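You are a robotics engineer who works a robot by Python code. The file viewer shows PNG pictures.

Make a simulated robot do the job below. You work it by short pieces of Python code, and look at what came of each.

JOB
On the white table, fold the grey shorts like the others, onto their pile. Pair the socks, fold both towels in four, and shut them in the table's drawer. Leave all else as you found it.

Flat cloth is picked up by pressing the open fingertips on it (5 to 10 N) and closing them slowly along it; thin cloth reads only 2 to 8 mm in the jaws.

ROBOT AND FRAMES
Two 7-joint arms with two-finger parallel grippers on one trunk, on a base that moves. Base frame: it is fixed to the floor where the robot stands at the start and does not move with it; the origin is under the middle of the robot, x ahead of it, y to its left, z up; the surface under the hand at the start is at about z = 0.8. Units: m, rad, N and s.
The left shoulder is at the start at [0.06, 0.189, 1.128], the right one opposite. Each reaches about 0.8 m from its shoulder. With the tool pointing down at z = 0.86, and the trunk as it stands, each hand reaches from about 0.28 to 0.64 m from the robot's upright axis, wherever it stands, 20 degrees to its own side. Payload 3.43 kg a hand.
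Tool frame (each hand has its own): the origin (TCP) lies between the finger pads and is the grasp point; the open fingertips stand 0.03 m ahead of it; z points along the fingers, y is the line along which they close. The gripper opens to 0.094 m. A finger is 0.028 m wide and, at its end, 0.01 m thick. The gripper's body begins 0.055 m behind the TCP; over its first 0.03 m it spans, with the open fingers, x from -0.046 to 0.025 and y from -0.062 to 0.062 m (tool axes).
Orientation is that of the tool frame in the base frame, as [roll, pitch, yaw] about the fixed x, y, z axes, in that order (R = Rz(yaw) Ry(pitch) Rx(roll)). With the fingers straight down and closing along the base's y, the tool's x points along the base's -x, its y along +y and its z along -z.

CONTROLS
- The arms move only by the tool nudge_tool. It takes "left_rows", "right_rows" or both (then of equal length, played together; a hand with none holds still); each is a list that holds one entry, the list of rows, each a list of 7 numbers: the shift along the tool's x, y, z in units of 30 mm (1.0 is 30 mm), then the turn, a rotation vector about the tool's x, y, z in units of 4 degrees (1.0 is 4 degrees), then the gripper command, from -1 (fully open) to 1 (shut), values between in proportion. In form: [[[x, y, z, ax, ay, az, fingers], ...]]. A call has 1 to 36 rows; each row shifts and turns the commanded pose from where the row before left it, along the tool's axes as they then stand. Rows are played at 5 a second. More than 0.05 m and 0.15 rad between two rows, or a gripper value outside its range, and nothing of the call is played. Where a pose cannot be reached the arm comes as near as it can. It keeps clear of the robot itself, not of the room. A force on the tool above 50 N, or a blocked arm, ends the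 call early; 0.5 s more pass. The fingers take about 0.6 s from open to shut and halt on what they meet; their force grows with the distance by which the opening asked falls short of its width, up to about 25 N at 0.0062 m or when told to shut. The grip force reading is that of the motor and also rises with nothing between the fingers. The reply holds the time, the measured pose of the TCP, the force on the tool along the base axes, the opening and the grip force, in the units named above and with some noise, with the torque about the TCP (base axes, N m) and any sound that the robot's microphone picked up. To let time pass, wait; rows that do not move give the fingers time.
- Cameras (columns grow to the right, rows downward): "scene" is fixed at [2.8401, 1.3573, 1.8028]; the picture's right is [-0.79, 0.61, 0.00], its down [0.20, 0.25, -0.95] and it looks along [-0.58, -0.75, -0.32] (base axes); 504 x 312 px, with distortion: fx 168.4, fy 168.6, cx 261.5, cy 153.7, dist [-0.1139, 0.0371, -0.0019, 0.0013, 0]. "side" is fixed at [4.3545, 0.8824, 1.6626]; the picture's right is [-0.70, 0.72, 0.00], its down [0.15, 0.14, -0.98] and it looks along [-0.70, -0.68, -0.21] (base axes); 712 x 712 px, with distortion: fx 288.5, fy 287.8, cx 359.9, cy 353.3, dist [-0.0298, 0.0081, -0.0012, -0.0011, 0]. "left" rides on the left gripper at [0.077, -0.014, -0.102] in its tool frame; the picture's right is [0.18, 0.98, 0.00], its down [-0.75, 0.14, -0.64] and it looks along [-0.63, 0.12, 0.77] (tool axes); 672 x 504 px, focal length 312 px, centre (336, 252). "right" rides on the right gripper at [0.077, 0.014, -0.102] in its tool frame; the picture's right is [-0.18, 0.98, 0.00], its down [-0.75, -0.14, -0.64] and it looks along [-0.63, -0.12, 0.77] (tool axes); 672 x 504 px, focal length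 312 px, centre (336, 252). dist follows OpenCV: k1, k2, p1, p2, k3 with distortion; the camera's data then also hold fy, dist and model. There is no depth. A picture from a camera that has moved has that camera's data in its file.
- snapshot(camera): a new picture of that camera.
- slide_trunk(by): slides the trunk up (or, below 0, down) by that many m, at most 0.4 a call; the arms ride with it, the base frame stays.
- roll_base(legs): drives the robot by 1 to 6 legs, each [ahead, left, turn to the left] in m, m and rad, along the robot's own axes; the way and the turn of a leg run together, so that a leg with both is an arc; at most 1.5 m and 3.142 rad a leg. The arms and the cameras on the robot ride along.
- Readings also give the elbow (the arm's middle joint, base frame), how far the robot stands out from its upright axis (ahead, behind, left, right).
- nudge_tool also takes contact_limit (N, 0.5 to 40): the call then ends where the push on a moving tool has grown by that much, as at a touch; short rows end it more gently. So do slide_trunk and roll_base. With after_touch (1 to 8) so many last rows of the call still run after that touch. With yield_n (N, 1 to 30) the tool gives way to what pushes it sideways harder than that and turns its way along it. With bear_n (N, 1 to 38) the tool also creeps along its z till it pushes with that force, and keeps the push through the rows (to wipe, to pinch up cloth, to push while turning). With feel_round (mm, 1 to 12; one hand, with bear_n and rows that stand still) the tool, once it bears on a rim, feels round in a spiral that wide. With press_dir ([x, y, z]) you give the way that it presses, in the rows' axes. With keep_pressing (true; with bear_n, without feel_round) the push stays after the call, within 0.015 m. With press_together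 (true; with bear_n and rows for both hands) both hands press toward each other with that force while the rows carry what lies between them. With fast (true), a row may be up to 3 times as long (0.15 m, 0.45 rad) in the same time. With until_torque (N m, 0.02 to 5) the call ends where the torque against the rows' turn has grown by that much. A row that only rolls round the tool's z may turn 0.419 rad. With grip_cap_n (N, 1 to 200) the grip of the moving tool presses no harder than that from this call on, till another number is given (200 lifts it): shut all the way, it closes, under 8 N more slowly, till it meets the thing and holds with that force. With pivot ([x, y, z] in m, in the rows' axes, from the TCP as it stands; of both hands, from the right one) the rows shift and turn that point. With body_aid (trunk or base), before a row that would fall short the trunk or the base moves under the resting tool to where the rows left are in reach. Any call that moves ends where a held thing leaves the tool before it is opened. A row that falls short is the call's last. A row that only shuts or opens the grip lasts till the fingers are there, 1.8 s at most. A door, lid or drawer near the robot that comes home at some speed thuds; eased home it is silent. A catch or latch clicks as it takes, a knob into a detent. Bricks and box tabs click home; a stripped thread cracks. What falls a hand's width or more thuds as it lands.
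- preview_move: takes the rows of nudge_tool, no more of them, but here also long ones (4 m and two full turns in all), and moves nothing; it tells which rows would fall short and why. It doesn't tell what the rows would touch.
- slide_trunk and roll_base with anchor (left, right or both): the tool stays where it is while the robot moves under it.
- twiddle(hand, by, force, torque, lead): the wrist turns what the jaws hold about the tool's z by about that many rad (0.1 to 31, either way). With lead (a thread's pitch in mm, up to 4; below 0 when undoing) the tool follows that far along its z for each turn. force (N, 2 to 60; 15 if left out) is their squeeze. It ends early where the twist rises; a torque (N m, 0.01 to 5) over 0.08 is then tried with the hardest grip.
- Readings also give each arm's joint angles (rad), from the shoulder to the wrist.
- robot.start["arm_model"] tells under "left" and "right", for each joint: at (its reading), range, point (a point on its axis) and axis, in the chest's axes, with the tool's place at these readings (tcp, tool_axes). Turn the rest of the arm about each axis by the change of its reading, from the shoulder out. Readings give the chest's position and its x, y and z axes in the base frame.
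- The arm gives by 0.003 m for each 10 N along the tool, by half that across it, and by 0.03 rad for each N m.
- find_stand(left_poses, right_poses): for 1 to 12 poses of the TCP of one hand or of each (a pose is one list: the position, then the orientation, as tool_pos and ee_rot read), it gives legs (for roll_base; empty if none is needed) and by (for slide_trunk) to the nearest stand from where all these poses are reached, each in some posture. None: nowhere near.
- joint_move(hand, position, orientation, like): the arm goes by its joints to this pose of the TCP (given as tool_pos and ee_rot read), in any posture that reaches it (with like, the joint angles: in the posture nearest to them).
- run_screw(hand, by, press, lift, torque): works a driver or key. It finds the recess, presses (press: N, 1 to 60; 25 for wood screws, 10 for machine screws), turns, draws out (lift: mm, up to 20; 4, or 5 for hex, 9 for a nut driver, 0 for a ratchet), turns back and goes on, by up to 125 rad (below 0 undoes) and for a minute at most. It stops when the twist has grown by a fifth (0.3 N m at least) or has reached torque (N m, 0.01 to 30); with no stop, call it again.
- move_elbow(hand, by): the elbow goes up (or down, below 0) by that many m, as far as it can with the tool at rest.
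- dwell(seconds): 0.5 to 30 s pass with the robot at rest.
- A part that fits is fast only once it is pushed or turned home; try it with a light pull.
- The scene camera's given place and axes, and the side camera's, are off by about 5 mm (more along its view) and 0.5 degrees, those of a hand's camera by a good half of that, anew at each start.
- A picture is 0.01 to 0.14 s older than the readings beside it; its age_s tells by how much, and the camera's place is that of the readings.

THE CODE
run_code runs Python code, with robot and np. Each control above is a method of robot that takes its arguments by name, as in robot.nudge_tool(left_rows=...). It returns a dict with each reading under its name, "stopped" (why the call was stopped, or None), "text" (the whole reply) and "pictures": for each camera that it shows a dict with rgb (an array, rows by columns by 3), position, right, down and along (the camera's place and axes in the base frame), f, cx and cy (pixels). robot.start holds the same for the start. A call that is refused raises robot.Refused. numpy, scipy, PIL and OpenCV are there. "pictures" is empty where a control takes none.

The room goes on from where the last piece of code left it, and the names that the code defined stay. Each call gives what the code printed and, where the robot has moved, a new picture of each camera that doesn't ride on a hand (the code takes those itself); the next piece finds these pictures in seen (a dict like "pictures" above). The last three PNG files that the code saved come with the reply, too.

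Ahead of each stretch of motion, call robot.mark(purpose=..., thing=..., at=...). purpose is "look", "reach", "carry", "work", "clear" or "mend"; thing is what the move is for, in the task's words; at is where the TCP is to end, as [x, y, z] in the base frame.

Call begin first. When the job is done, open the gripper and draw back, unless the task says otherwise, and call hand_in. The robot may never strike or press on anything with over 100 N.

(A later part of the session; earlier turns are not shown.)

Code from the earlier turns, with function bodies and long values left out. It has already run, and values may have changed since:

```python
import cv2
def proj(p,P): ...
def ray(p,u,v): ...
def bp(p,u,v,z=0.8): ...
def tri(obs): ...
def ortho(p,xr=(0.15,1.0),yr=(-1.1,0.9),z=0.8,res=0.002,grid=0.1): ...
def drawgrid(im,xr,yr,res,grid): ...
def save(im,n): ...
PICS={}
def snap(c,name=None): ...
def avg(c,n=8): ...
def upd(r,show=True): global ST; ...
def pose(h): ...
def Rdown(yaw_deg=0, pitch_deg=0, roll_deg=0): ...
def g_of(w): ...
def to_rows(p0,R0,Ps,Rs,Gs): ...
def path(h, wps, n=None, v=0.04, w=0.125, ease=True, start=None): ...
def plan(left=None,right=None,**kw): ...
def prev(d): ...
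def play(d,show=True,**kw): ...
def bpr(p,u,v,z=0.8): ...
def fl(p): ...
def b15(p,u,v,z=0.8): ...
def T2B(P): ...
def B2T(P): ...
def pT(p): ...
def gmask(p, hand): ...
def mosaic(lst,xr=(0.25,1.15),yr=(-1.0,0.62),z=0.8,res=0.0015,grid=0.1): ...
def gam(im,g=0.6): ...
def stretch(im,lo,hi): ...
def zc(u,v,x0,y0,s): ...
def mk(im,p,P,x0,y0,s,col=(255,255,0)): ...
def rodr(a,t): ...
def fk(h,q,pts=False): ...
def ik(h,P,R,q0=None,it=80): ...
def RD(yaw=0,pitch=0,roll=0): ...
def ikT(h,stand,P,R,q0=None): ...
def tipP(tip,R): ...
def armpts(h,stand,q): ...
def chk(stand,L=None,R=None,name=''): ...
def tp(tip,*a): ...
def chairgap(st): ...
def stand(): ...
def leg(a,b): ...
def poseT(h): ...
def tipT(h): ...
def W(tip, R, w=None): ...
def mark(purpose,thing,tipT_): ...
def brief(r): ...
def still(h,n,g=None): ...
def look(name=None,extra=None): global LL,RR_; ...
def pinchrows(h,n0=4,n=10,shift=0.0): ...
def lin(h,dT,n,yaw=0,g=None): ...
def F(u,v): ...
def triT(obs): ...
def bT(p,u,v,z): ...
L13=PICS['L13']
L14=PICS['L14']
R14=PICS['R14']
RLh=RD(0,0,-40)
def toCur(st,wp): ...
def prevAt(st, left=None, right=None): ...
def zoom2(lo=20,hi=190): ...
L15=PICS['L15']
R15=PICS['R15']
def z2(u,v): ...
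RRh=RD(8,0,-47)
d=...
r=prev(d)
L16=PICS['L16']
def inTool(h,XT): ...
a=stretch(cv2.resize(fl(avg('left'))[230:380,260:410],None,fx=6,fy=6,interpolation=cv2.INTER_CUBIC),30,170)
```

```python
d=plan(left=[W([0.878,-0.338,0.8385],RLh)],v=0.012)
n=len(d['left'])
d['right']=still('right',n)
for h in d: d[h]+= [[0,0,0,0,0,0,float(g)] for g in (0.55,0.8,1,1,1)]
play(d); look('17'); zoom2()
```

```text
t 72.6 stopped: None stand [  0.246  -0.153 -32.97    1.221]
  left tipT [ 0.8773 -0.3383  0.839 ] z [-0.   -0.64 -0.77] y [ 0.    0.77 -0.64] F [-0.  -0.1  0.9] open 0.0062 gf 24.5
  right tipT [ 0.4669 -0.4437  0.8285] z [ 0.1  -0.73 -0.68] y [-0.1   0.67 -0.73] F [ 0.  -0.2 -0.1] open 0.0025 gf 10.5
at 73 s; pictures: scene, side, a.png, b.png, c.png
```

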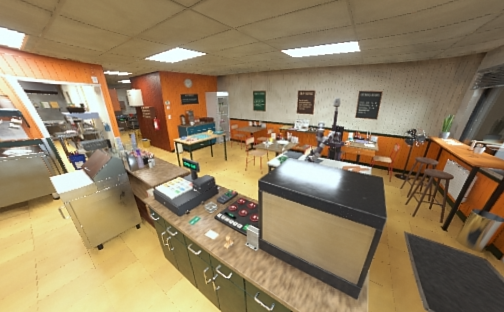

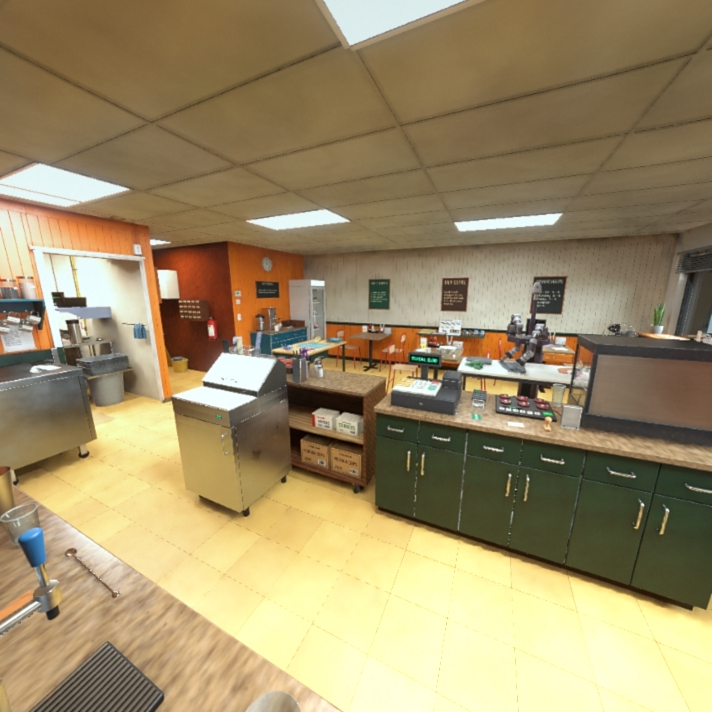

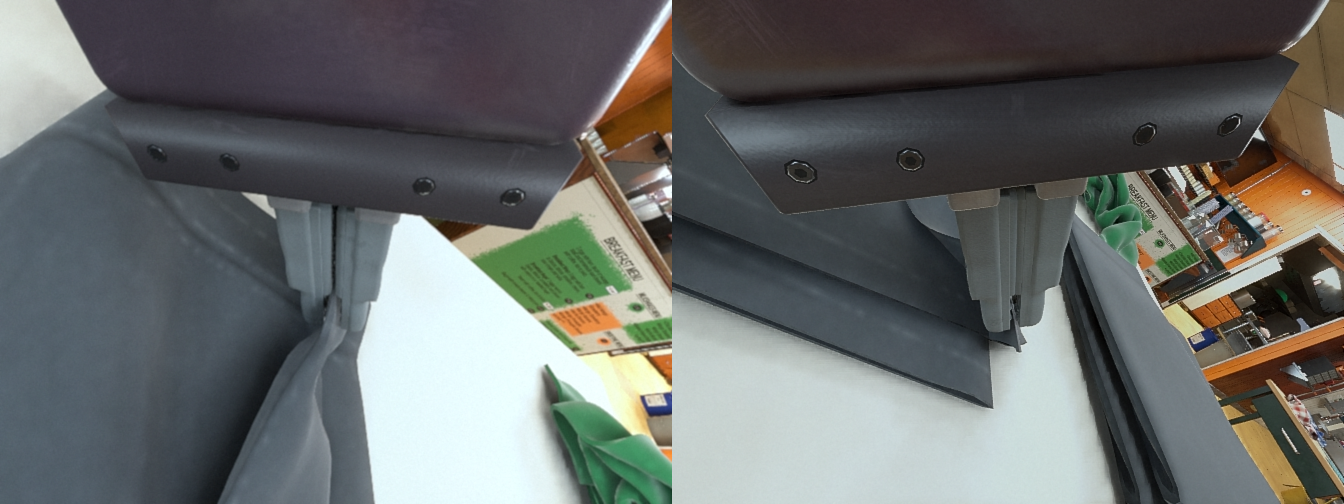

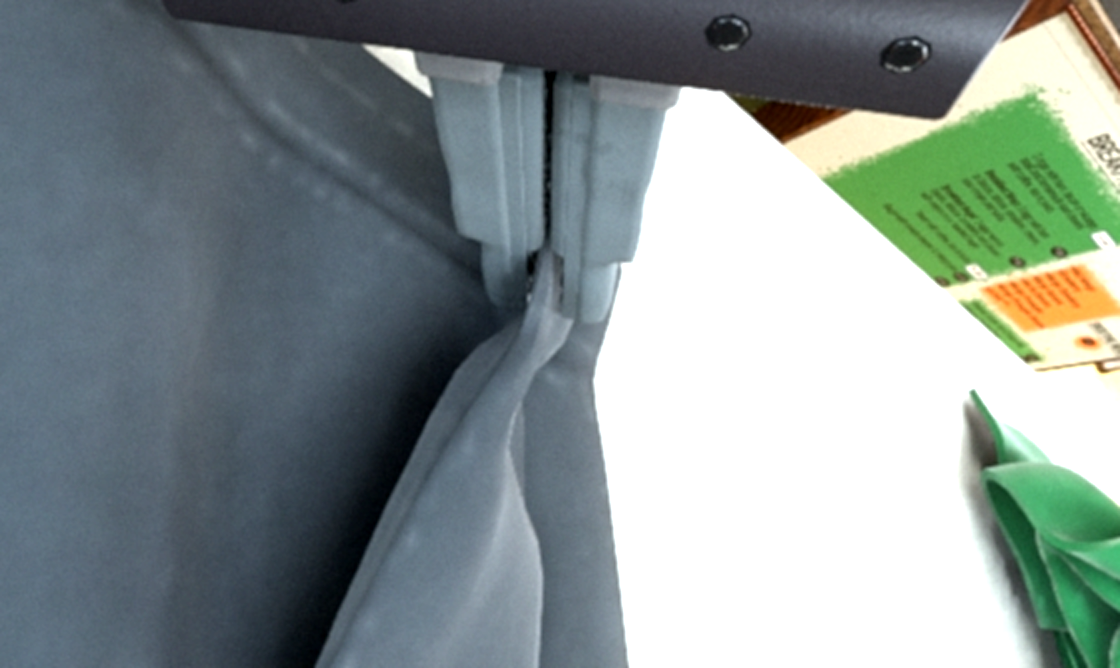

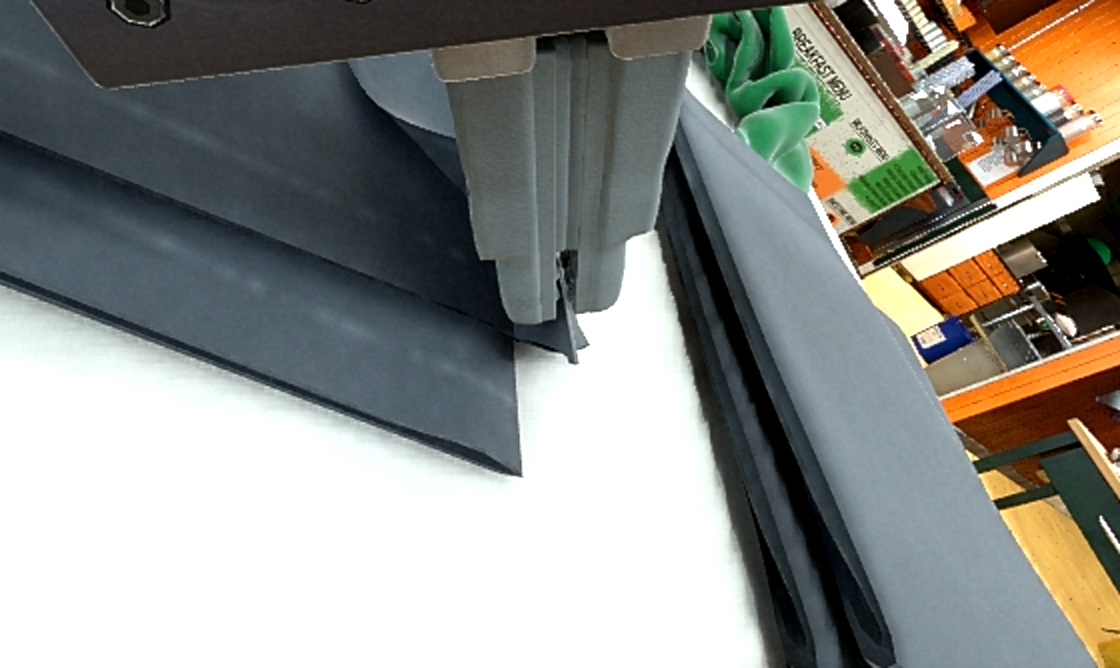

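```python
mark('mend','grey shorts',[0.895,-0.36,0.83])
d=plan(left=[W([0.888,-0.325,0.89],RD(0,5,-25)),W([0.897,-0.28,0.94],RD(0,12,-12)),W([0.903,-0.235,0.968],RD(0,18,-3))],
       right=[W([0.466,-0.41,0.93],RD(4,0,-20)),W([0.472,-0.32,1.03],RD(0,0,5)),W([0.478,-0.235,1.08],RD(-4,0,20))],v=0.03)
r=prev(d)
if 'every row' in r['text']:
    play(d); look('18')
```

```text
13 rows; every row is in reach
t 75.8 stopped: None stand [  0.245  -0.153 -32.97    1.221]
  left tipT [ 0.9027 -0.2355  0.9679] z [ 0.31 -0.06 -0.95] y [-0.    1.   -0.06] F [-0.1  0.3 -0.1] open 0.006 gf 25.1
  right tipT [ 0.4773 -0.235   1.0803] z [ 0.02  0.34 -0.94] y [0.06 0.94 0.34] F [ 0.5  0.  -0.8] open 0.0024 gf 10.3
at 76 s; pictures: scene, side, a.png
```

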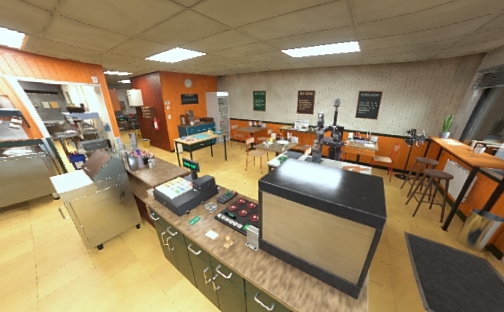

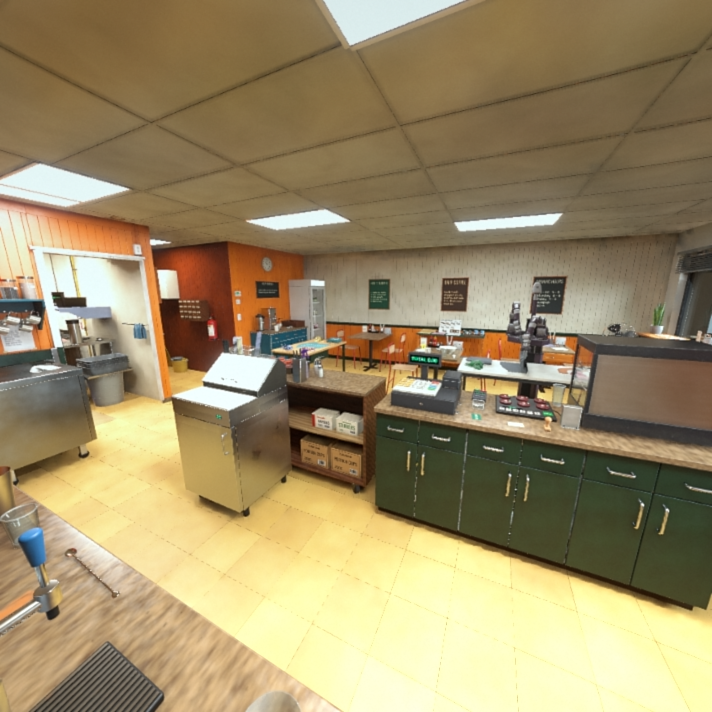

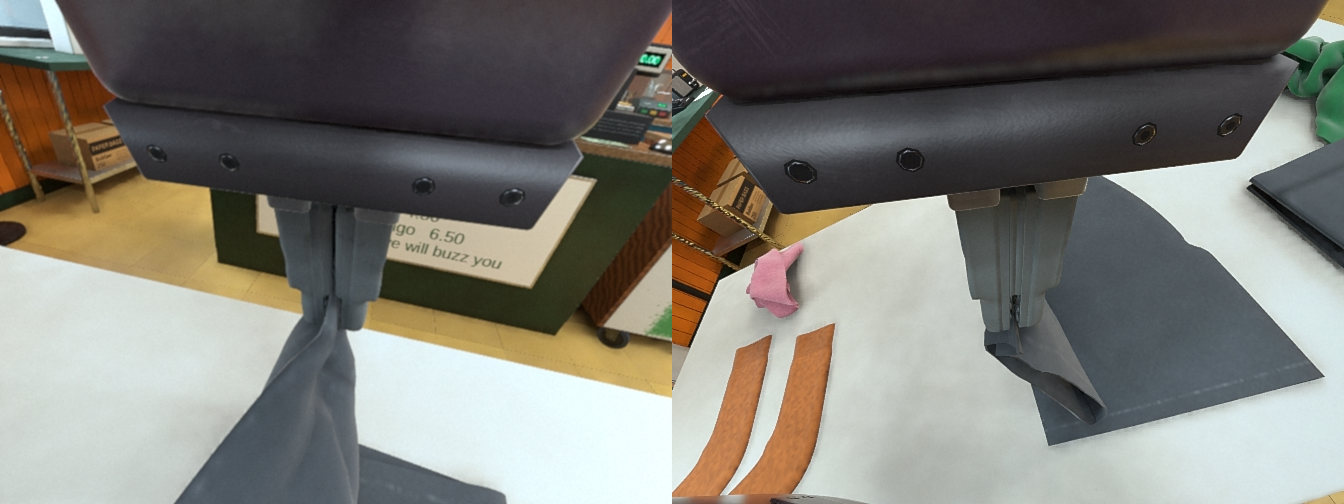

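```python
R18=PICS['R18']
for n,q in [('bot inner',(376,445)),('bot outer',(651,376)),('top tip',(423,423)),('top tip2',(434,414)),('notch',(528,247))]:
    print(n,[bT(R18,*q,z) for z in(0.803,0.82,0.85)])
save(stretch(cv2.resize(fl(avg('right'))[270:470,280:500],None,fx=4,fy=4,interpolation=cv2.INTER_CUBIC),20,150),'b')
Lw=[W([0.91,-0.195,0.965],RD(0,20,-8)),W([0.90,-0.31,0.93],RD(0,25,3)),W([0.895,-0.362,0.83],RD(0,25,15))]
Rw=[W([0.484,-0.16,1.08],RD(-4,0,25)),W([0.47,-0.345,1.0],RD(-4,0,40)),W([0.458,-0.432,0.83],RD(-4,0,55))]
prevAt(stand(),Lw,Rw)
```

```text
bot inner [array([ 0.4532, -0.1765,  0.803 ]), array([ 0.4509, -0.18  ,  0.82  ]), array([ 0.4467, -0.1862,  0.85  ])]
bot outer [array([ 0.4284, -0.4604,  0.803 ]), array([ 0.427, -0.452,  0.82 ]), array([ 0.4247, -0.4372,  0.85  ])]
top tip [array([ 0.4576, -0.2351,  0.803 ]), array([ 0.455 , -0.2361,  0.82  ]), array([ 0.4505, -0.238 ,  0.85  ])]
top tip2 [array([ 0.4621, -0.2503,  0.803 ]), array([ 0.4593, -0.2507,  0.82  ]), array([ 0.4545, -0.2515,  0.85  ])]
notch [array([ 0.6081, -0.4553,  0.803 ]), array([ 0.5993, -0.4471,  0.82  ]), array([ 0.5836, -0.4327,  0.85  ])]
(np.float64(0.2453797564217322), np.float64(-0.15323637015542807), np.float64(-32.969539704304765), np.float64(1.2213)) right hand would fall short: row 3 (row 3: joint 6 at its end (1 is at the shoulder); short by 0.025 m and 0.035 rad; another posture of the arm reaches the last pose; )
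at 78 s; pictures: scene, side, b.png
```

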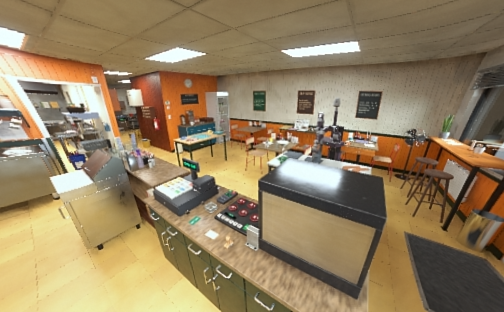

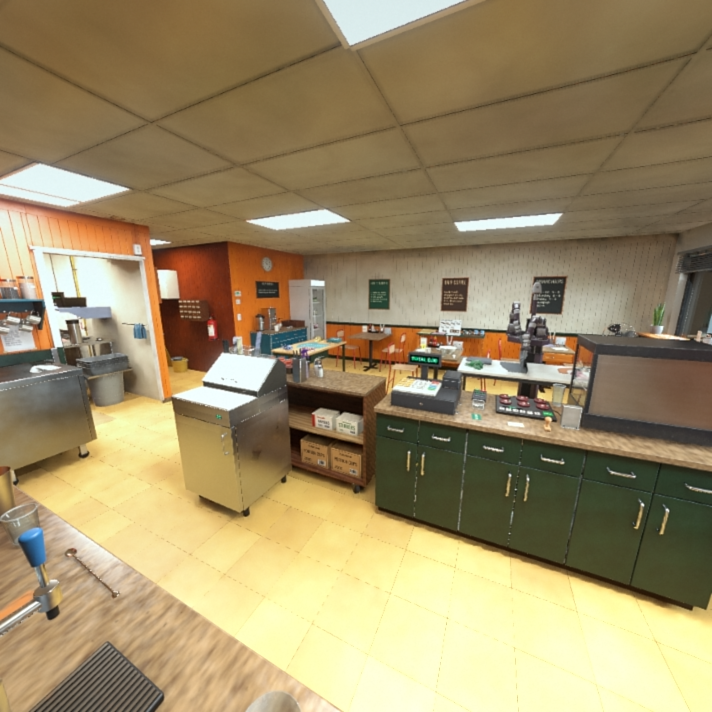

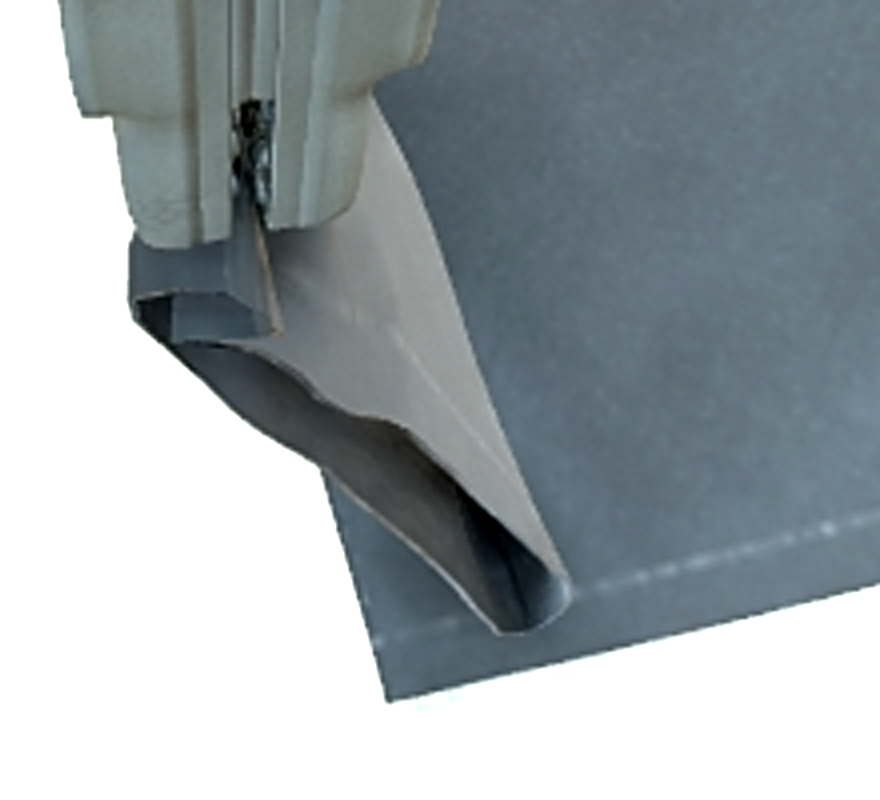

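```python
d=plan(left=[W([0.91,-0.205,0.968],RD(0,20,-8)),W([0.912,-0.20,0.958],RD(0,20,-8))],
       right=[W([0.482,-0.165,1.08],RD(-4,0,20)),W([0.482,-0.158,1.06],RD(-4,0,20))],v=0.02)
r=prev(d)
if 'every row' in r['text']:
    play(d); look('19')
    save(stretch(cv2.resize(fl(avg('right'))[270:470,280:500],None,fx=4,fy=4,interpolation=cv2.INTER_CUBIC),20,150),'b')
```

```text
6 rows; every row is in reach
t 80.4 stopped: None stand [  0.245  -0.153 -32.97    1.221]
  left tipT [ 0.9122 -0.1993  0.9578] z [ 0.34 -0.13 -0.93] y [ 0.    0.99 -0.13] F [-0.5 -0.  -0.2] open 0.006 gf 25.0
  right tipT [ 0.4823 -0.1578  1.0599] z [ 0.03  0.34 -0.94] y [0.06 0.94 0.34] F [ 0.3 -0.  -0.5] open 0.0024 gf 10.4
at 81 s; pictures: scene, side, a.png, b.png
```

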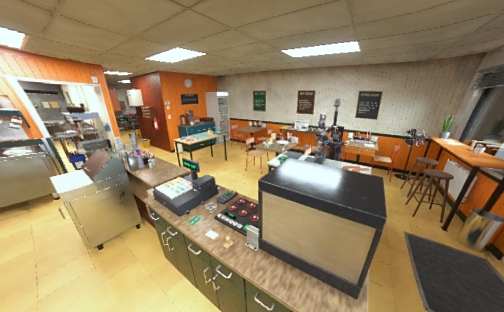

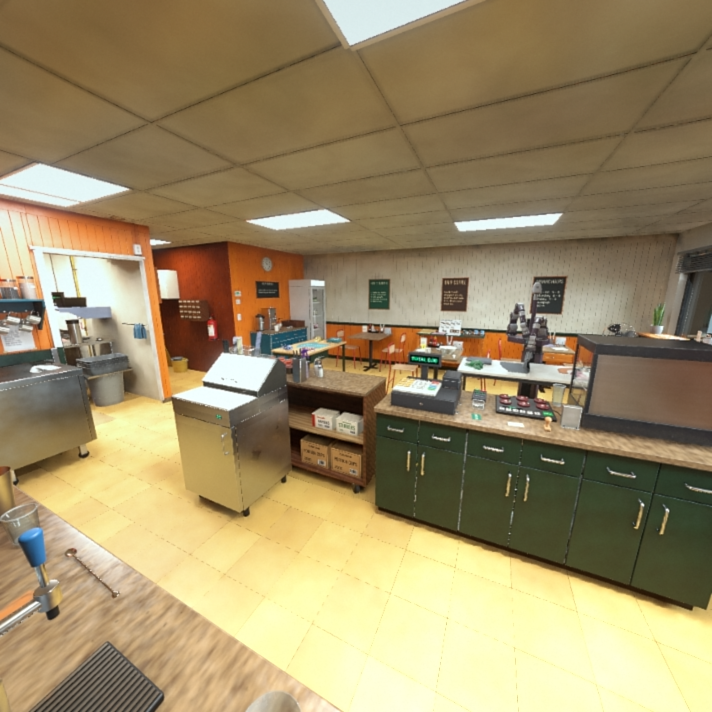

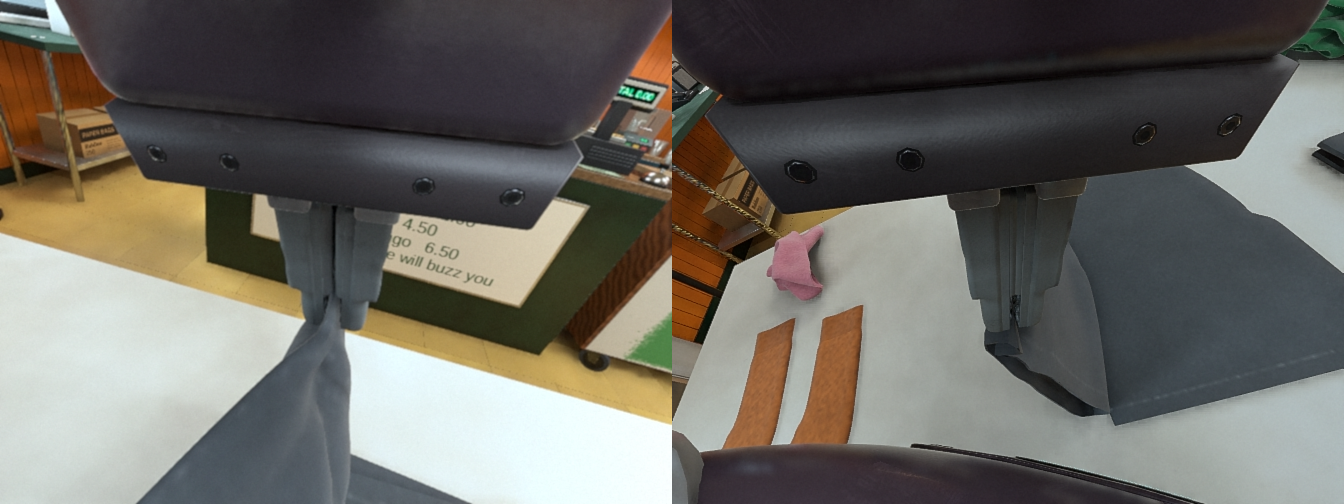

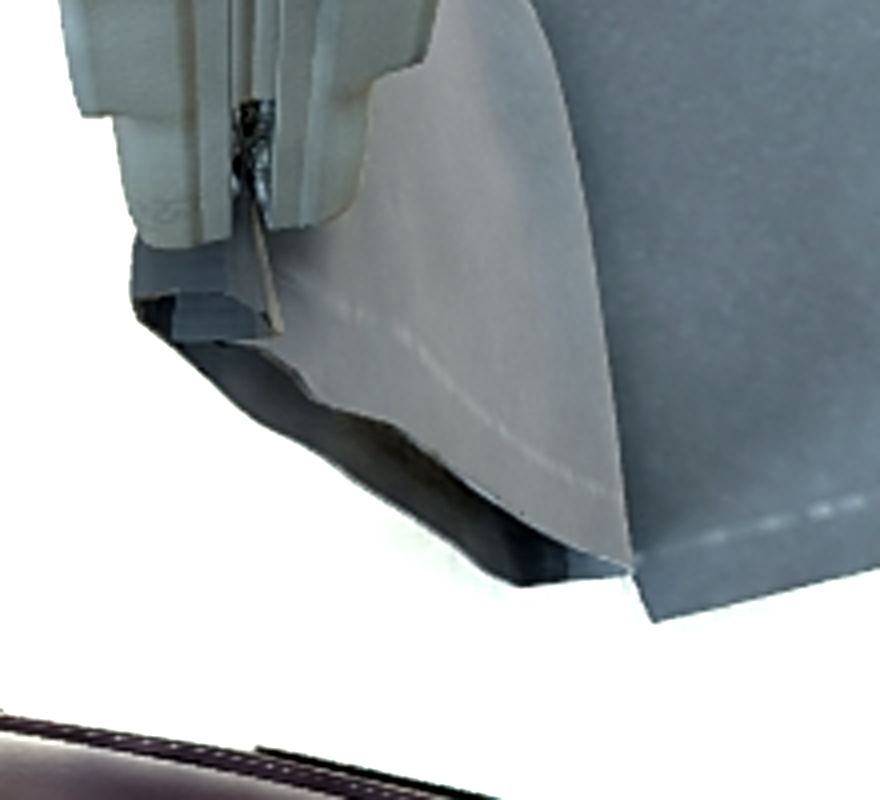

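```python
d=plan(left=[W([0.908,-0.258,0.953],RD(0,22,0)),W([0.901,-0.32,0.91],RD(0,24,8)),W([0.896,-0.358,0.832],RD(0,25,15))],
       right=[W([0.477,-0.255,1.042],RD(-4,0,30)),W([0.467,-0.375,0.96],RD(-4,0,40)),W([0.459,-0.428,0.835],RD(-4,0,45))],v=0.028)
r=prev(d)
if 'every row' in r['text']:
    play(d); look('20'); zoom2()
```

```text
16 rows; every row is in reach
t 85.4 stopped: None stand [  0.245  -0.155 -32.97    1.221]
  left tipT [ 0.8962 -0.3585  0.8332] z [ 0.42  0.23 -0.88] y [0.   0.97 0.26] F [-0.5 -0.2 -0.2] open 0.006 gf 25.1
  right tipT [ 0.4591 -0.4279  0.8348] z [ 0.05  0.71 -0.71] y [0.05 0.7  0.71] F [-0.2  0.3  0.3] open 0.0024 gf 10.5
at 86 s; pictures: scene, side, a.png, b.png, c.png
```

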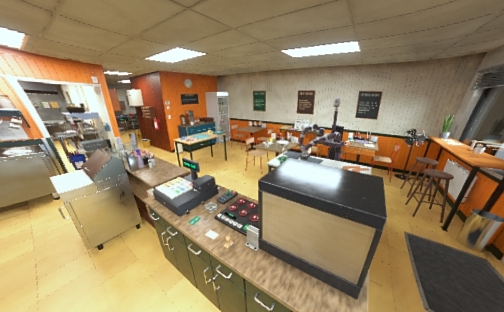

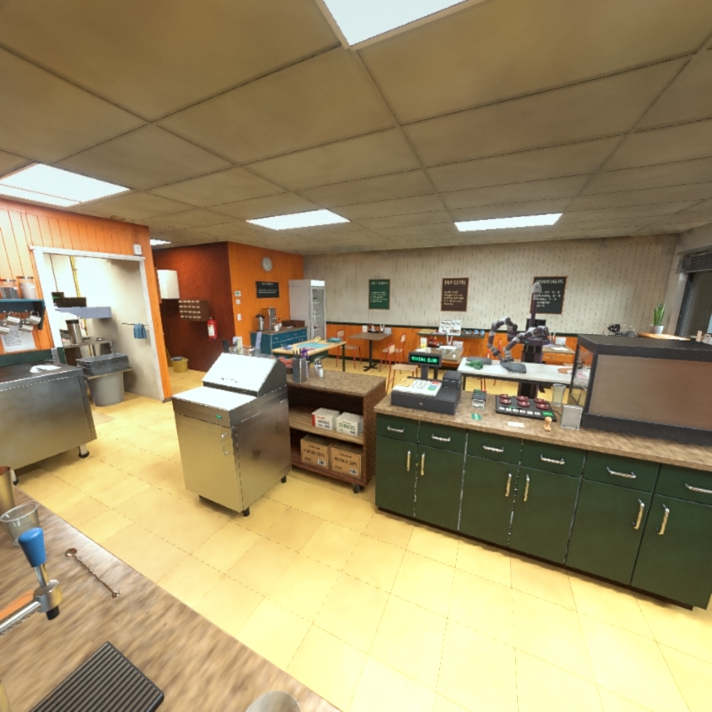

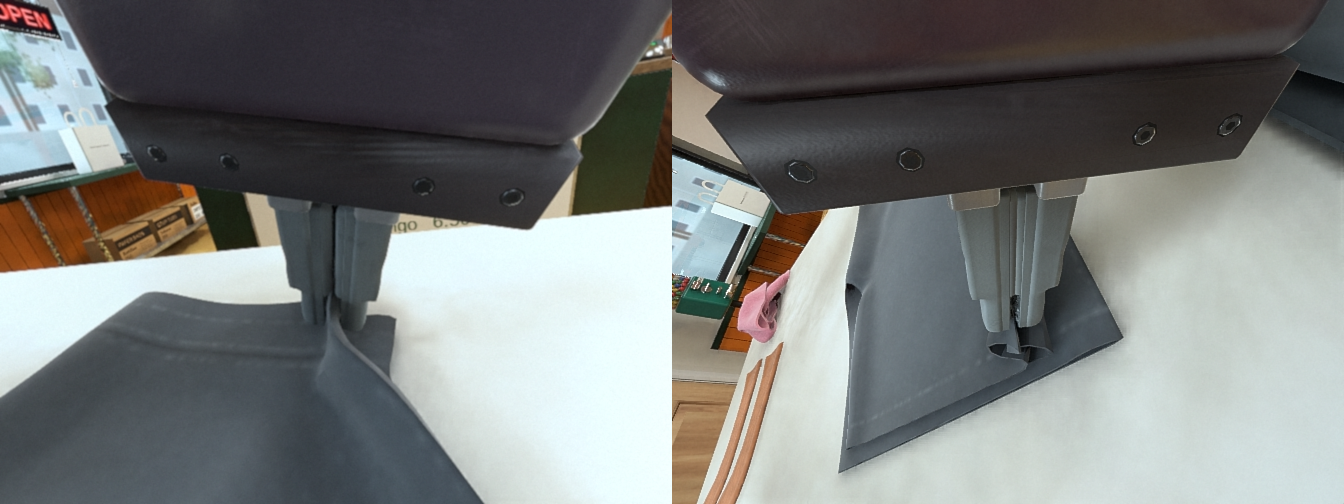

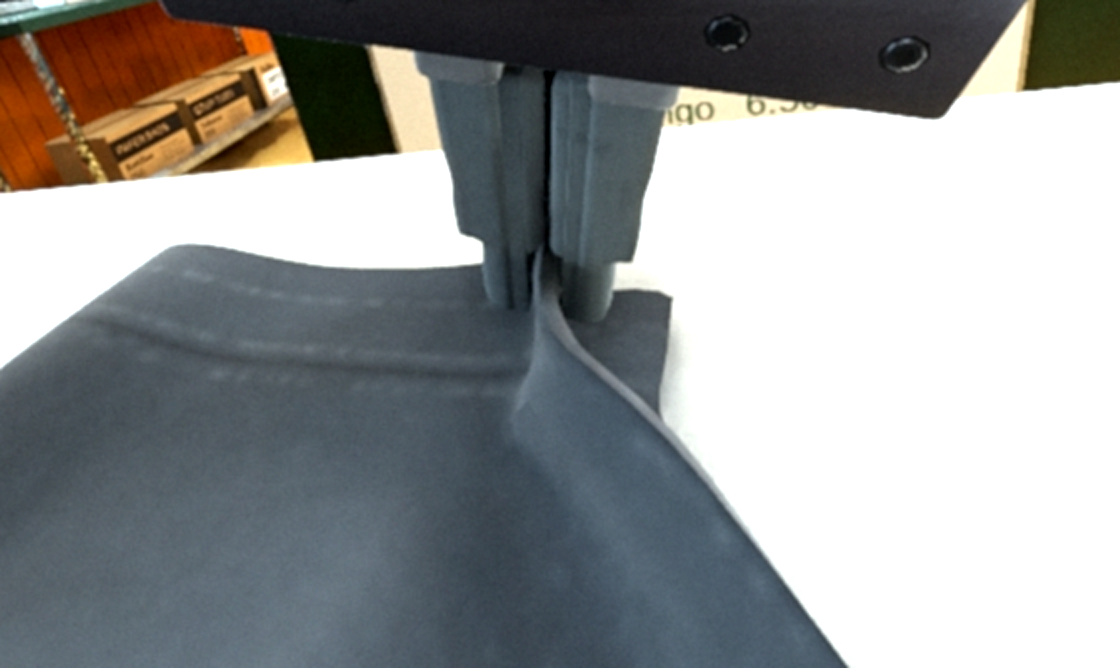

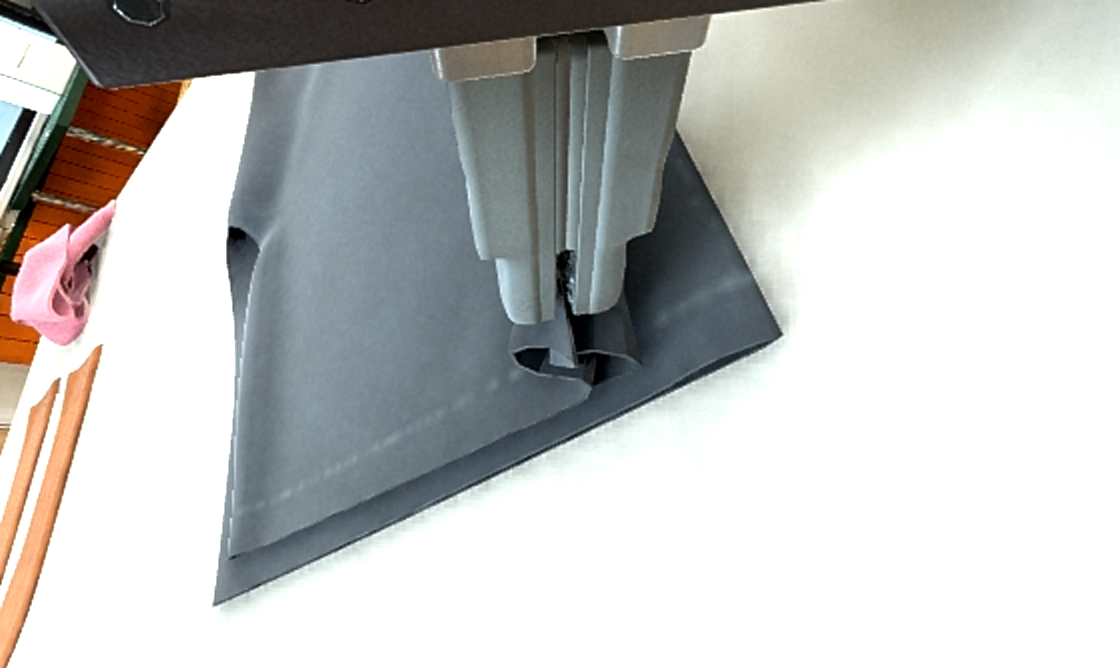

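```python
d=plan(right=[W([0.454,-0.452,0.832],RD(-4,0,42))],v=0.012)
play(d); look('21'); zoom2()
```

```text
t 86.6 stopped: None stand [  0.245  -0.155 -32.97    1.221]
  left tipT [ 0.8961 -0.3583  0.8327] z [ 0.42  0.23 -0.88] y [0.   0.97 0.26] F [-0.2 -0.5 -0.1] open 0.006 gf 24.9
  right tipT [ 0.4537 -0.4515  0.8322] z [ 0.04  0.67 -0.74] y [0.05 0.74 0.67] F [-0.2  0.6  0.1] open 0.0024 gf 11.0
at 87 s; pictures: scene, side, a.png, b.png, c.png
```

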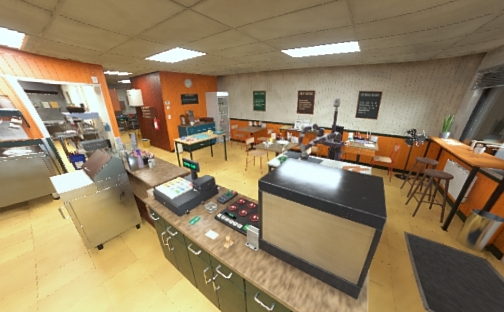

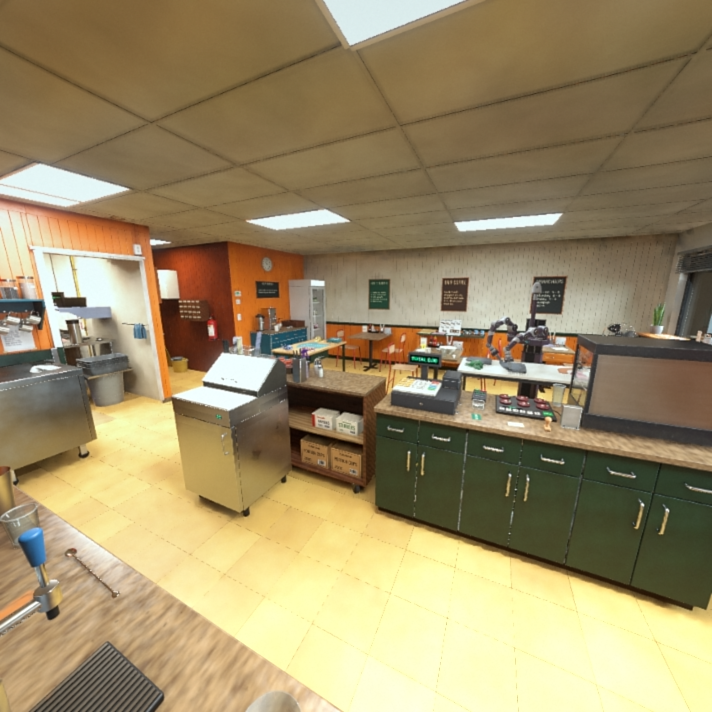

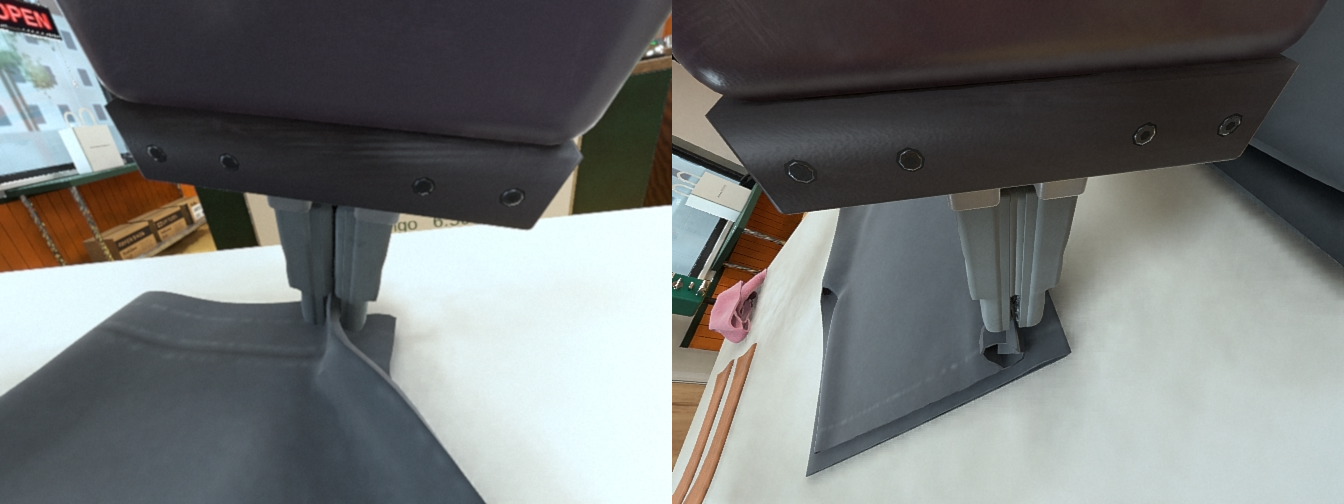

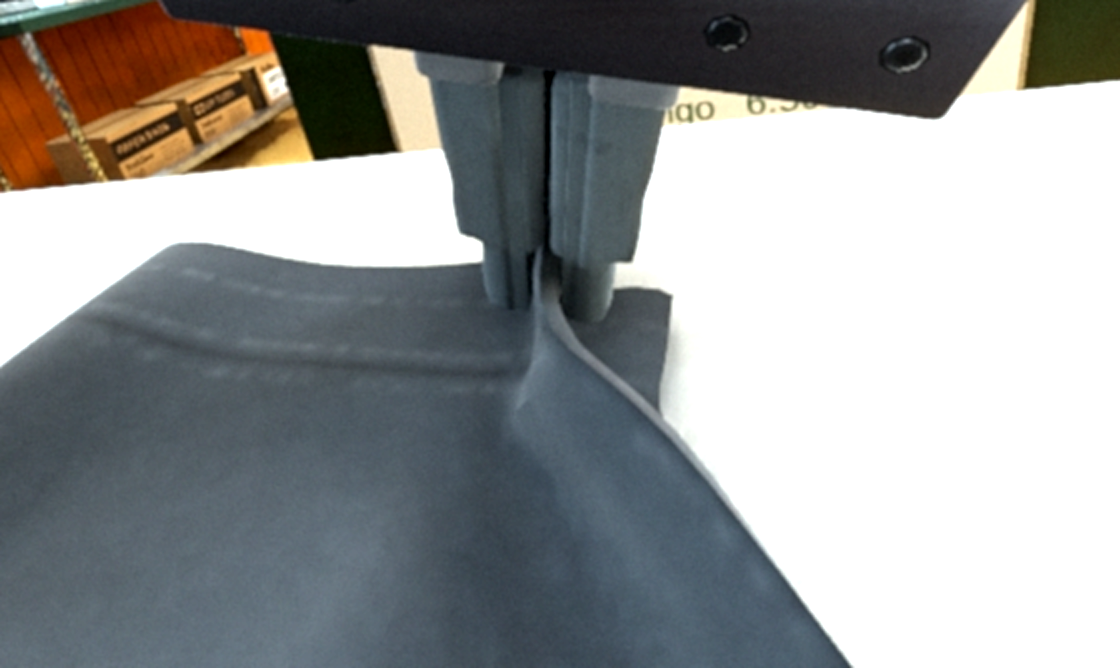

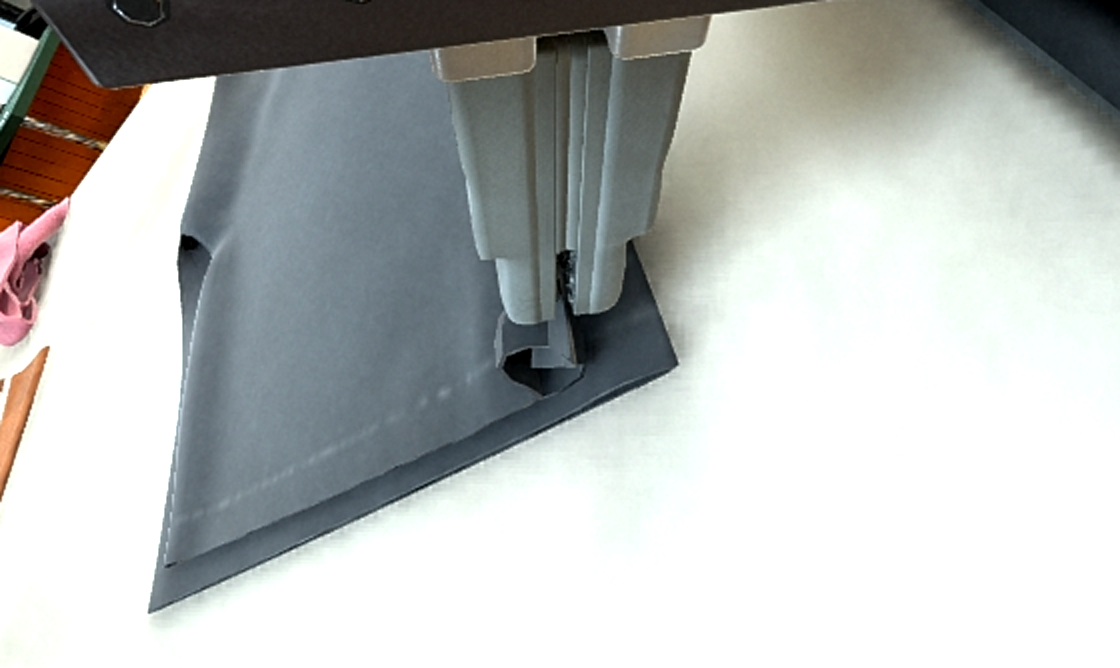

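```python
mark('clear','grey shorts',[0.66,-0.19,1.0])
d=plan(left=[W([0.896,-0.364,0.833],RD(0,25,15),0.03),W([0.885,-0.388,0.845],RD(0,27,12),0.035),W([0.85,-0.385,0.92],RD(-10,20,5),0.05),W([0.67,-0.17,1.01],RD(-96,0),0.094)],
       right=[W([0.454,-0.456,0.835],RD(-4,0,42),0.028),W([0.452,-0.485,0.858],RD(-4,0,40),0.03),W([0.47,-0.49,0.93],RD(10,0,25),0.05),W([0.62,-0.46,1.01],RD(84,0),0.094)])
for h in d: d[h]=[[0,0,0,0,0,0,g_of(0.02)]]+[x[:6]+[min(x[6],g_of(0.02))] for x in d[h]]
r=prev(d)
if 'every row' in r['text']:
    play(d); look('22')
    save(np.hstack([ortho(pT(LL),(0.38,1.0),(-0.62,-0.1),0.81,0.001,0.05),ortho(pT(RR_),(0.38,1.0),(-0.62,-0.1),0.81,0.001,0.05)]),'b')
```

```text
18 rows; every row is in reach
t 91.6 stopped: None stand [  0.245  -0.154 -32.97    1.221]
  left tipT [ 0.669  -0.1705  1.0106] z [-0.  0. -1.] y [ 0.99 -0.1  -0.  ] F [ 0.  -0.2 -0.1] open 0.0921 gf 0.0
  right tipT [ 0.6191 -0.4604  1.0093] z [-0.    0.01 -1.  ] y [-0.99  0.11  0.  ] F [ 0.1 -0.3  0. ] open 0.0925 gf 0.2
at 92 s; pictures: scene, side, a.png, b.png
```

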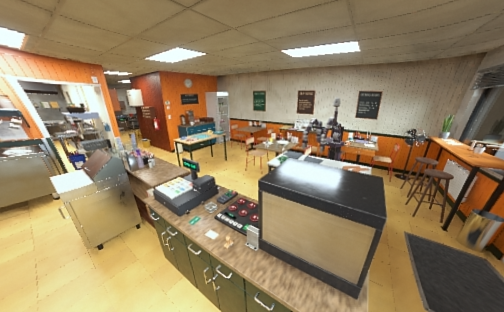

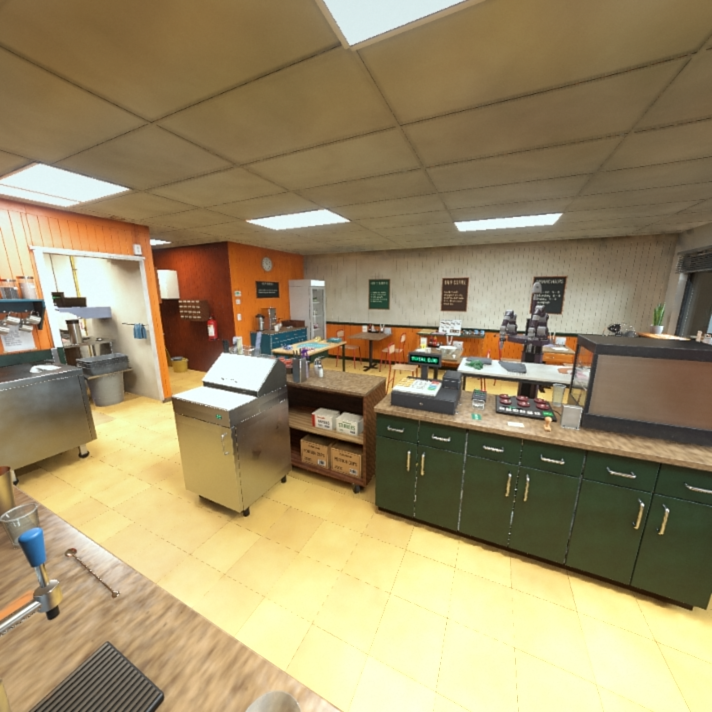

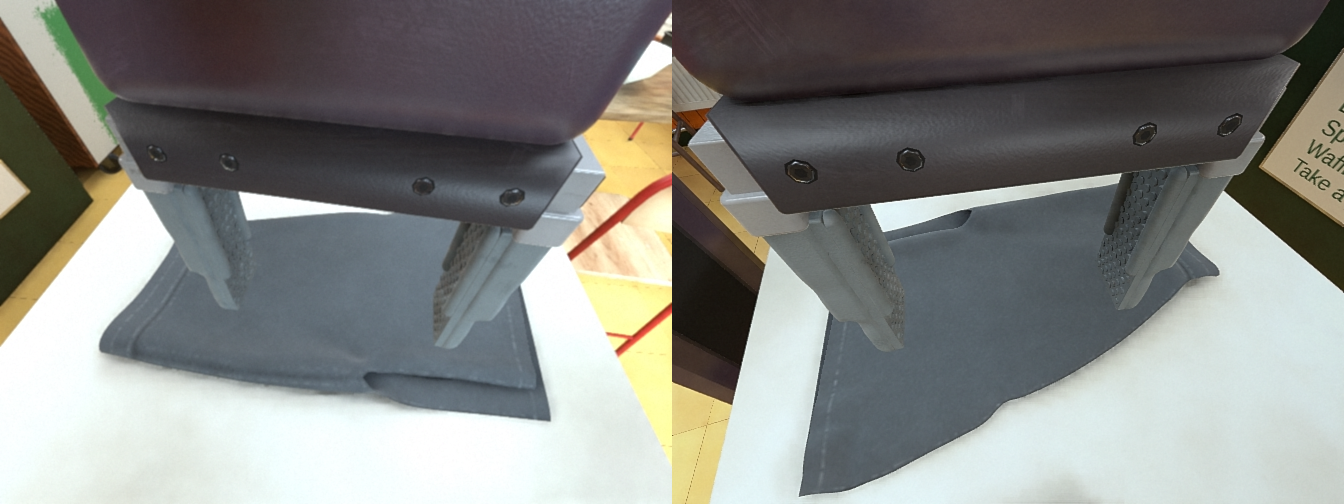

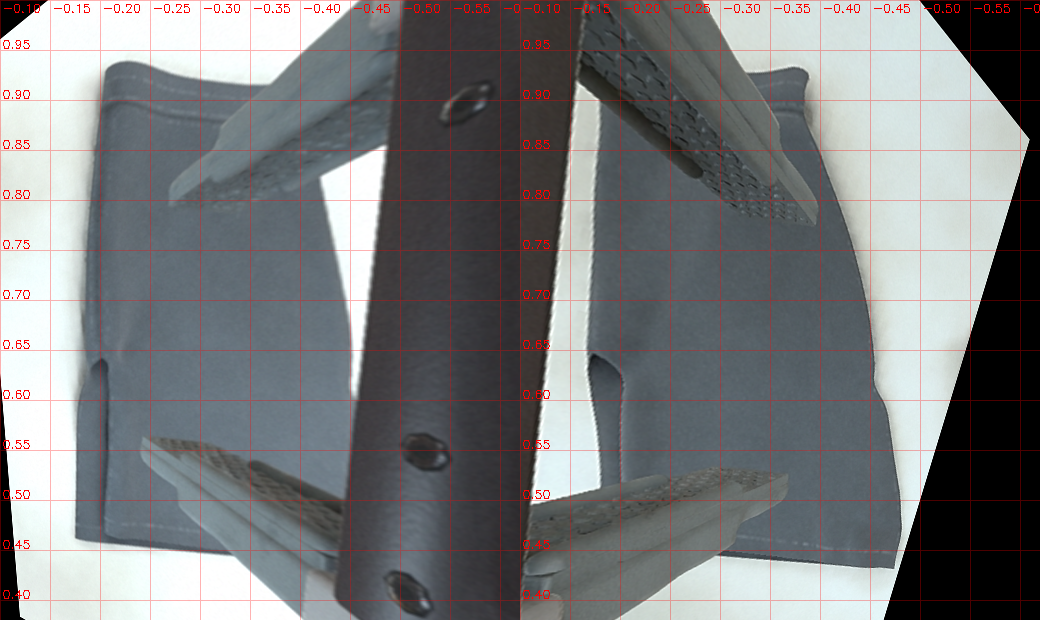

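```python
def layW(tilt=40):
    pts=[(0.665,1.10,0),(0.615,1.02,10),(0.55,0.985,0.5*tilt),(0.48,0.925,0.8*tilt),(0.425,0.868,tilt),(0.385,0.90,tilt)]
    return [W([u,-0.603,z],RD(-90,0,t)) for u,z,t in pts],[W([u,-0.794,z],RD(90,0,-t)) for u,z,t in pts]
Lw,Rw=layW(40)
for st in [(0.24,-0.27,-33,1.3),(0.24,-0.28,-20,1.3),(0.26,-0.28,-25,1.3),(0.24,-0.27,-45,1.3),(0.2,-0.26,-45,1.3),(0.2,-0.27,-30,1.3),(0.24,-0.27,-55,1.3)]:
    print(chairgap(st),end=' '); prevAt(st,Lw,Rw)
```

```text
[ 0.084 -0.357] (0.24, -0.27, -33, 1.3) left hand would fall short: row 1, 5, 6 (row 1: joint 3, 6 at its end (1 is at the shoulder); short by 0.013 m and 0.017 rad; no clear posture reaches the last pose from here; it does with the base -0.071 m ahead and -0.071 to the left; it does with the tool turned by [0.07, 0.227, 0.122] rad about the base axes; )
right hand would fall short: row 1, 4, 5, 6 (row 1: joint 6 at its end (1 is at the shoulder); short by 0.084 m and 0.052 rad; another posture of the arm reaches the last pose; )
[-0.002 -0.357] (0.24, -0.28, -20, 1.3) left hand would fall short: row 1, 5, 6 (row 1: joint 6 at its end (1 is at the shoulder); short by 0.057 m and 0.017 rad; no clear posture reaches the last pose from here; it does with the base -0.141 m ahead and -0.141 to the left; )
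right hand would fall short: row 1, 4, 5, 6 (row 1: joint 6 at its end (1 is at the shoulder); short by 0.027 m and 0.017 rad; another posture of the arm reaches the last pose; )
[ 0.011 -0.364] (0.26, -0.28, -25, 1.3) left hand would fall short: row 1, 5, 6 (row 1: joint 6 at its end (1 is at the shoulder); short by 0.029 m and 0.0 rad; no clear posture reaches the last pose from here; it does with the base -0.141 m ahead and -0.141 to the left; )
right hand would fall short: row 1, 4, 5, 6 (row 1: joint 6 at its end (1 is at the shoulder); short by 0.023 m and 0.0 rad; another posture of the arm reaches the last pose; )
[ 0.156 -0.332] (0.24, -0.27, -45, 1.3) left hand would fall short: row 6 (row 6: the arm would meet the other arm; short by 0.004 m and 0.0 rad; another posture of the arm reaches the last pose; )
right hand would fall short: row 1, 2, 4, 5, 6 (row 1: joint 6 at its end (1 is at the shoulder); short by 0.104 m and 0.175 rad; another posture of the arm reaches the last pose; )
[ 0.192 -0.31 ] (0.2, -0.26, -45, 1.3) left hand would fall short: row 6 (row 6: the arm would meet the other arm; short by 0.038 m and 0.0 rad; another posture of the arm reaches the last pose; )
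right hand would fall short: row 1, 2, 4, 5, 6 (row 1: joint 6 at its end (1 is at the shoulder); short by 0.143 m and 0.209 rad; another posture of the arm reaches the last pose; )
[ 0.1   -0.341] (0.2, -0.27, -30, 1.3) left hand would fall short: row 1, 6 (row 1: joint 6 at its end (1 is at the shoulder); short by 0.053 m and 0.0 rad; no clear posture reaches the last pose from here; it does with the base -0.071 m ahead and -0.071 to the left; it does with the tool turned by [-0.07, 0.244, 0.0] rad about the base axes; )
right hand would fall short: row 1, 2, 4, 5, 6 (row 1: joint 6 at its end (1 is at the shoulder); short by 0.114 m and 0.017 rad; another posture of the arm reaches the last pose; )
[ 0.211 -0.299] (0.24, -0.27, -55, 1.3) left hand would fall short: row 6 (row 6: the arm would meet the other arm; short by 0.023 m and 0.0 rad; another posture of the arm reaches the last pose; )
right hand would fall short: row 1, 2, 4, 5, 6 (row 1: joint 6 at its end (1 is at the shoulder); short by 0.136 m and 0.314 rad; another posture of the arm reaches the last pose; )
at 92 s; pictures: scene, side
```

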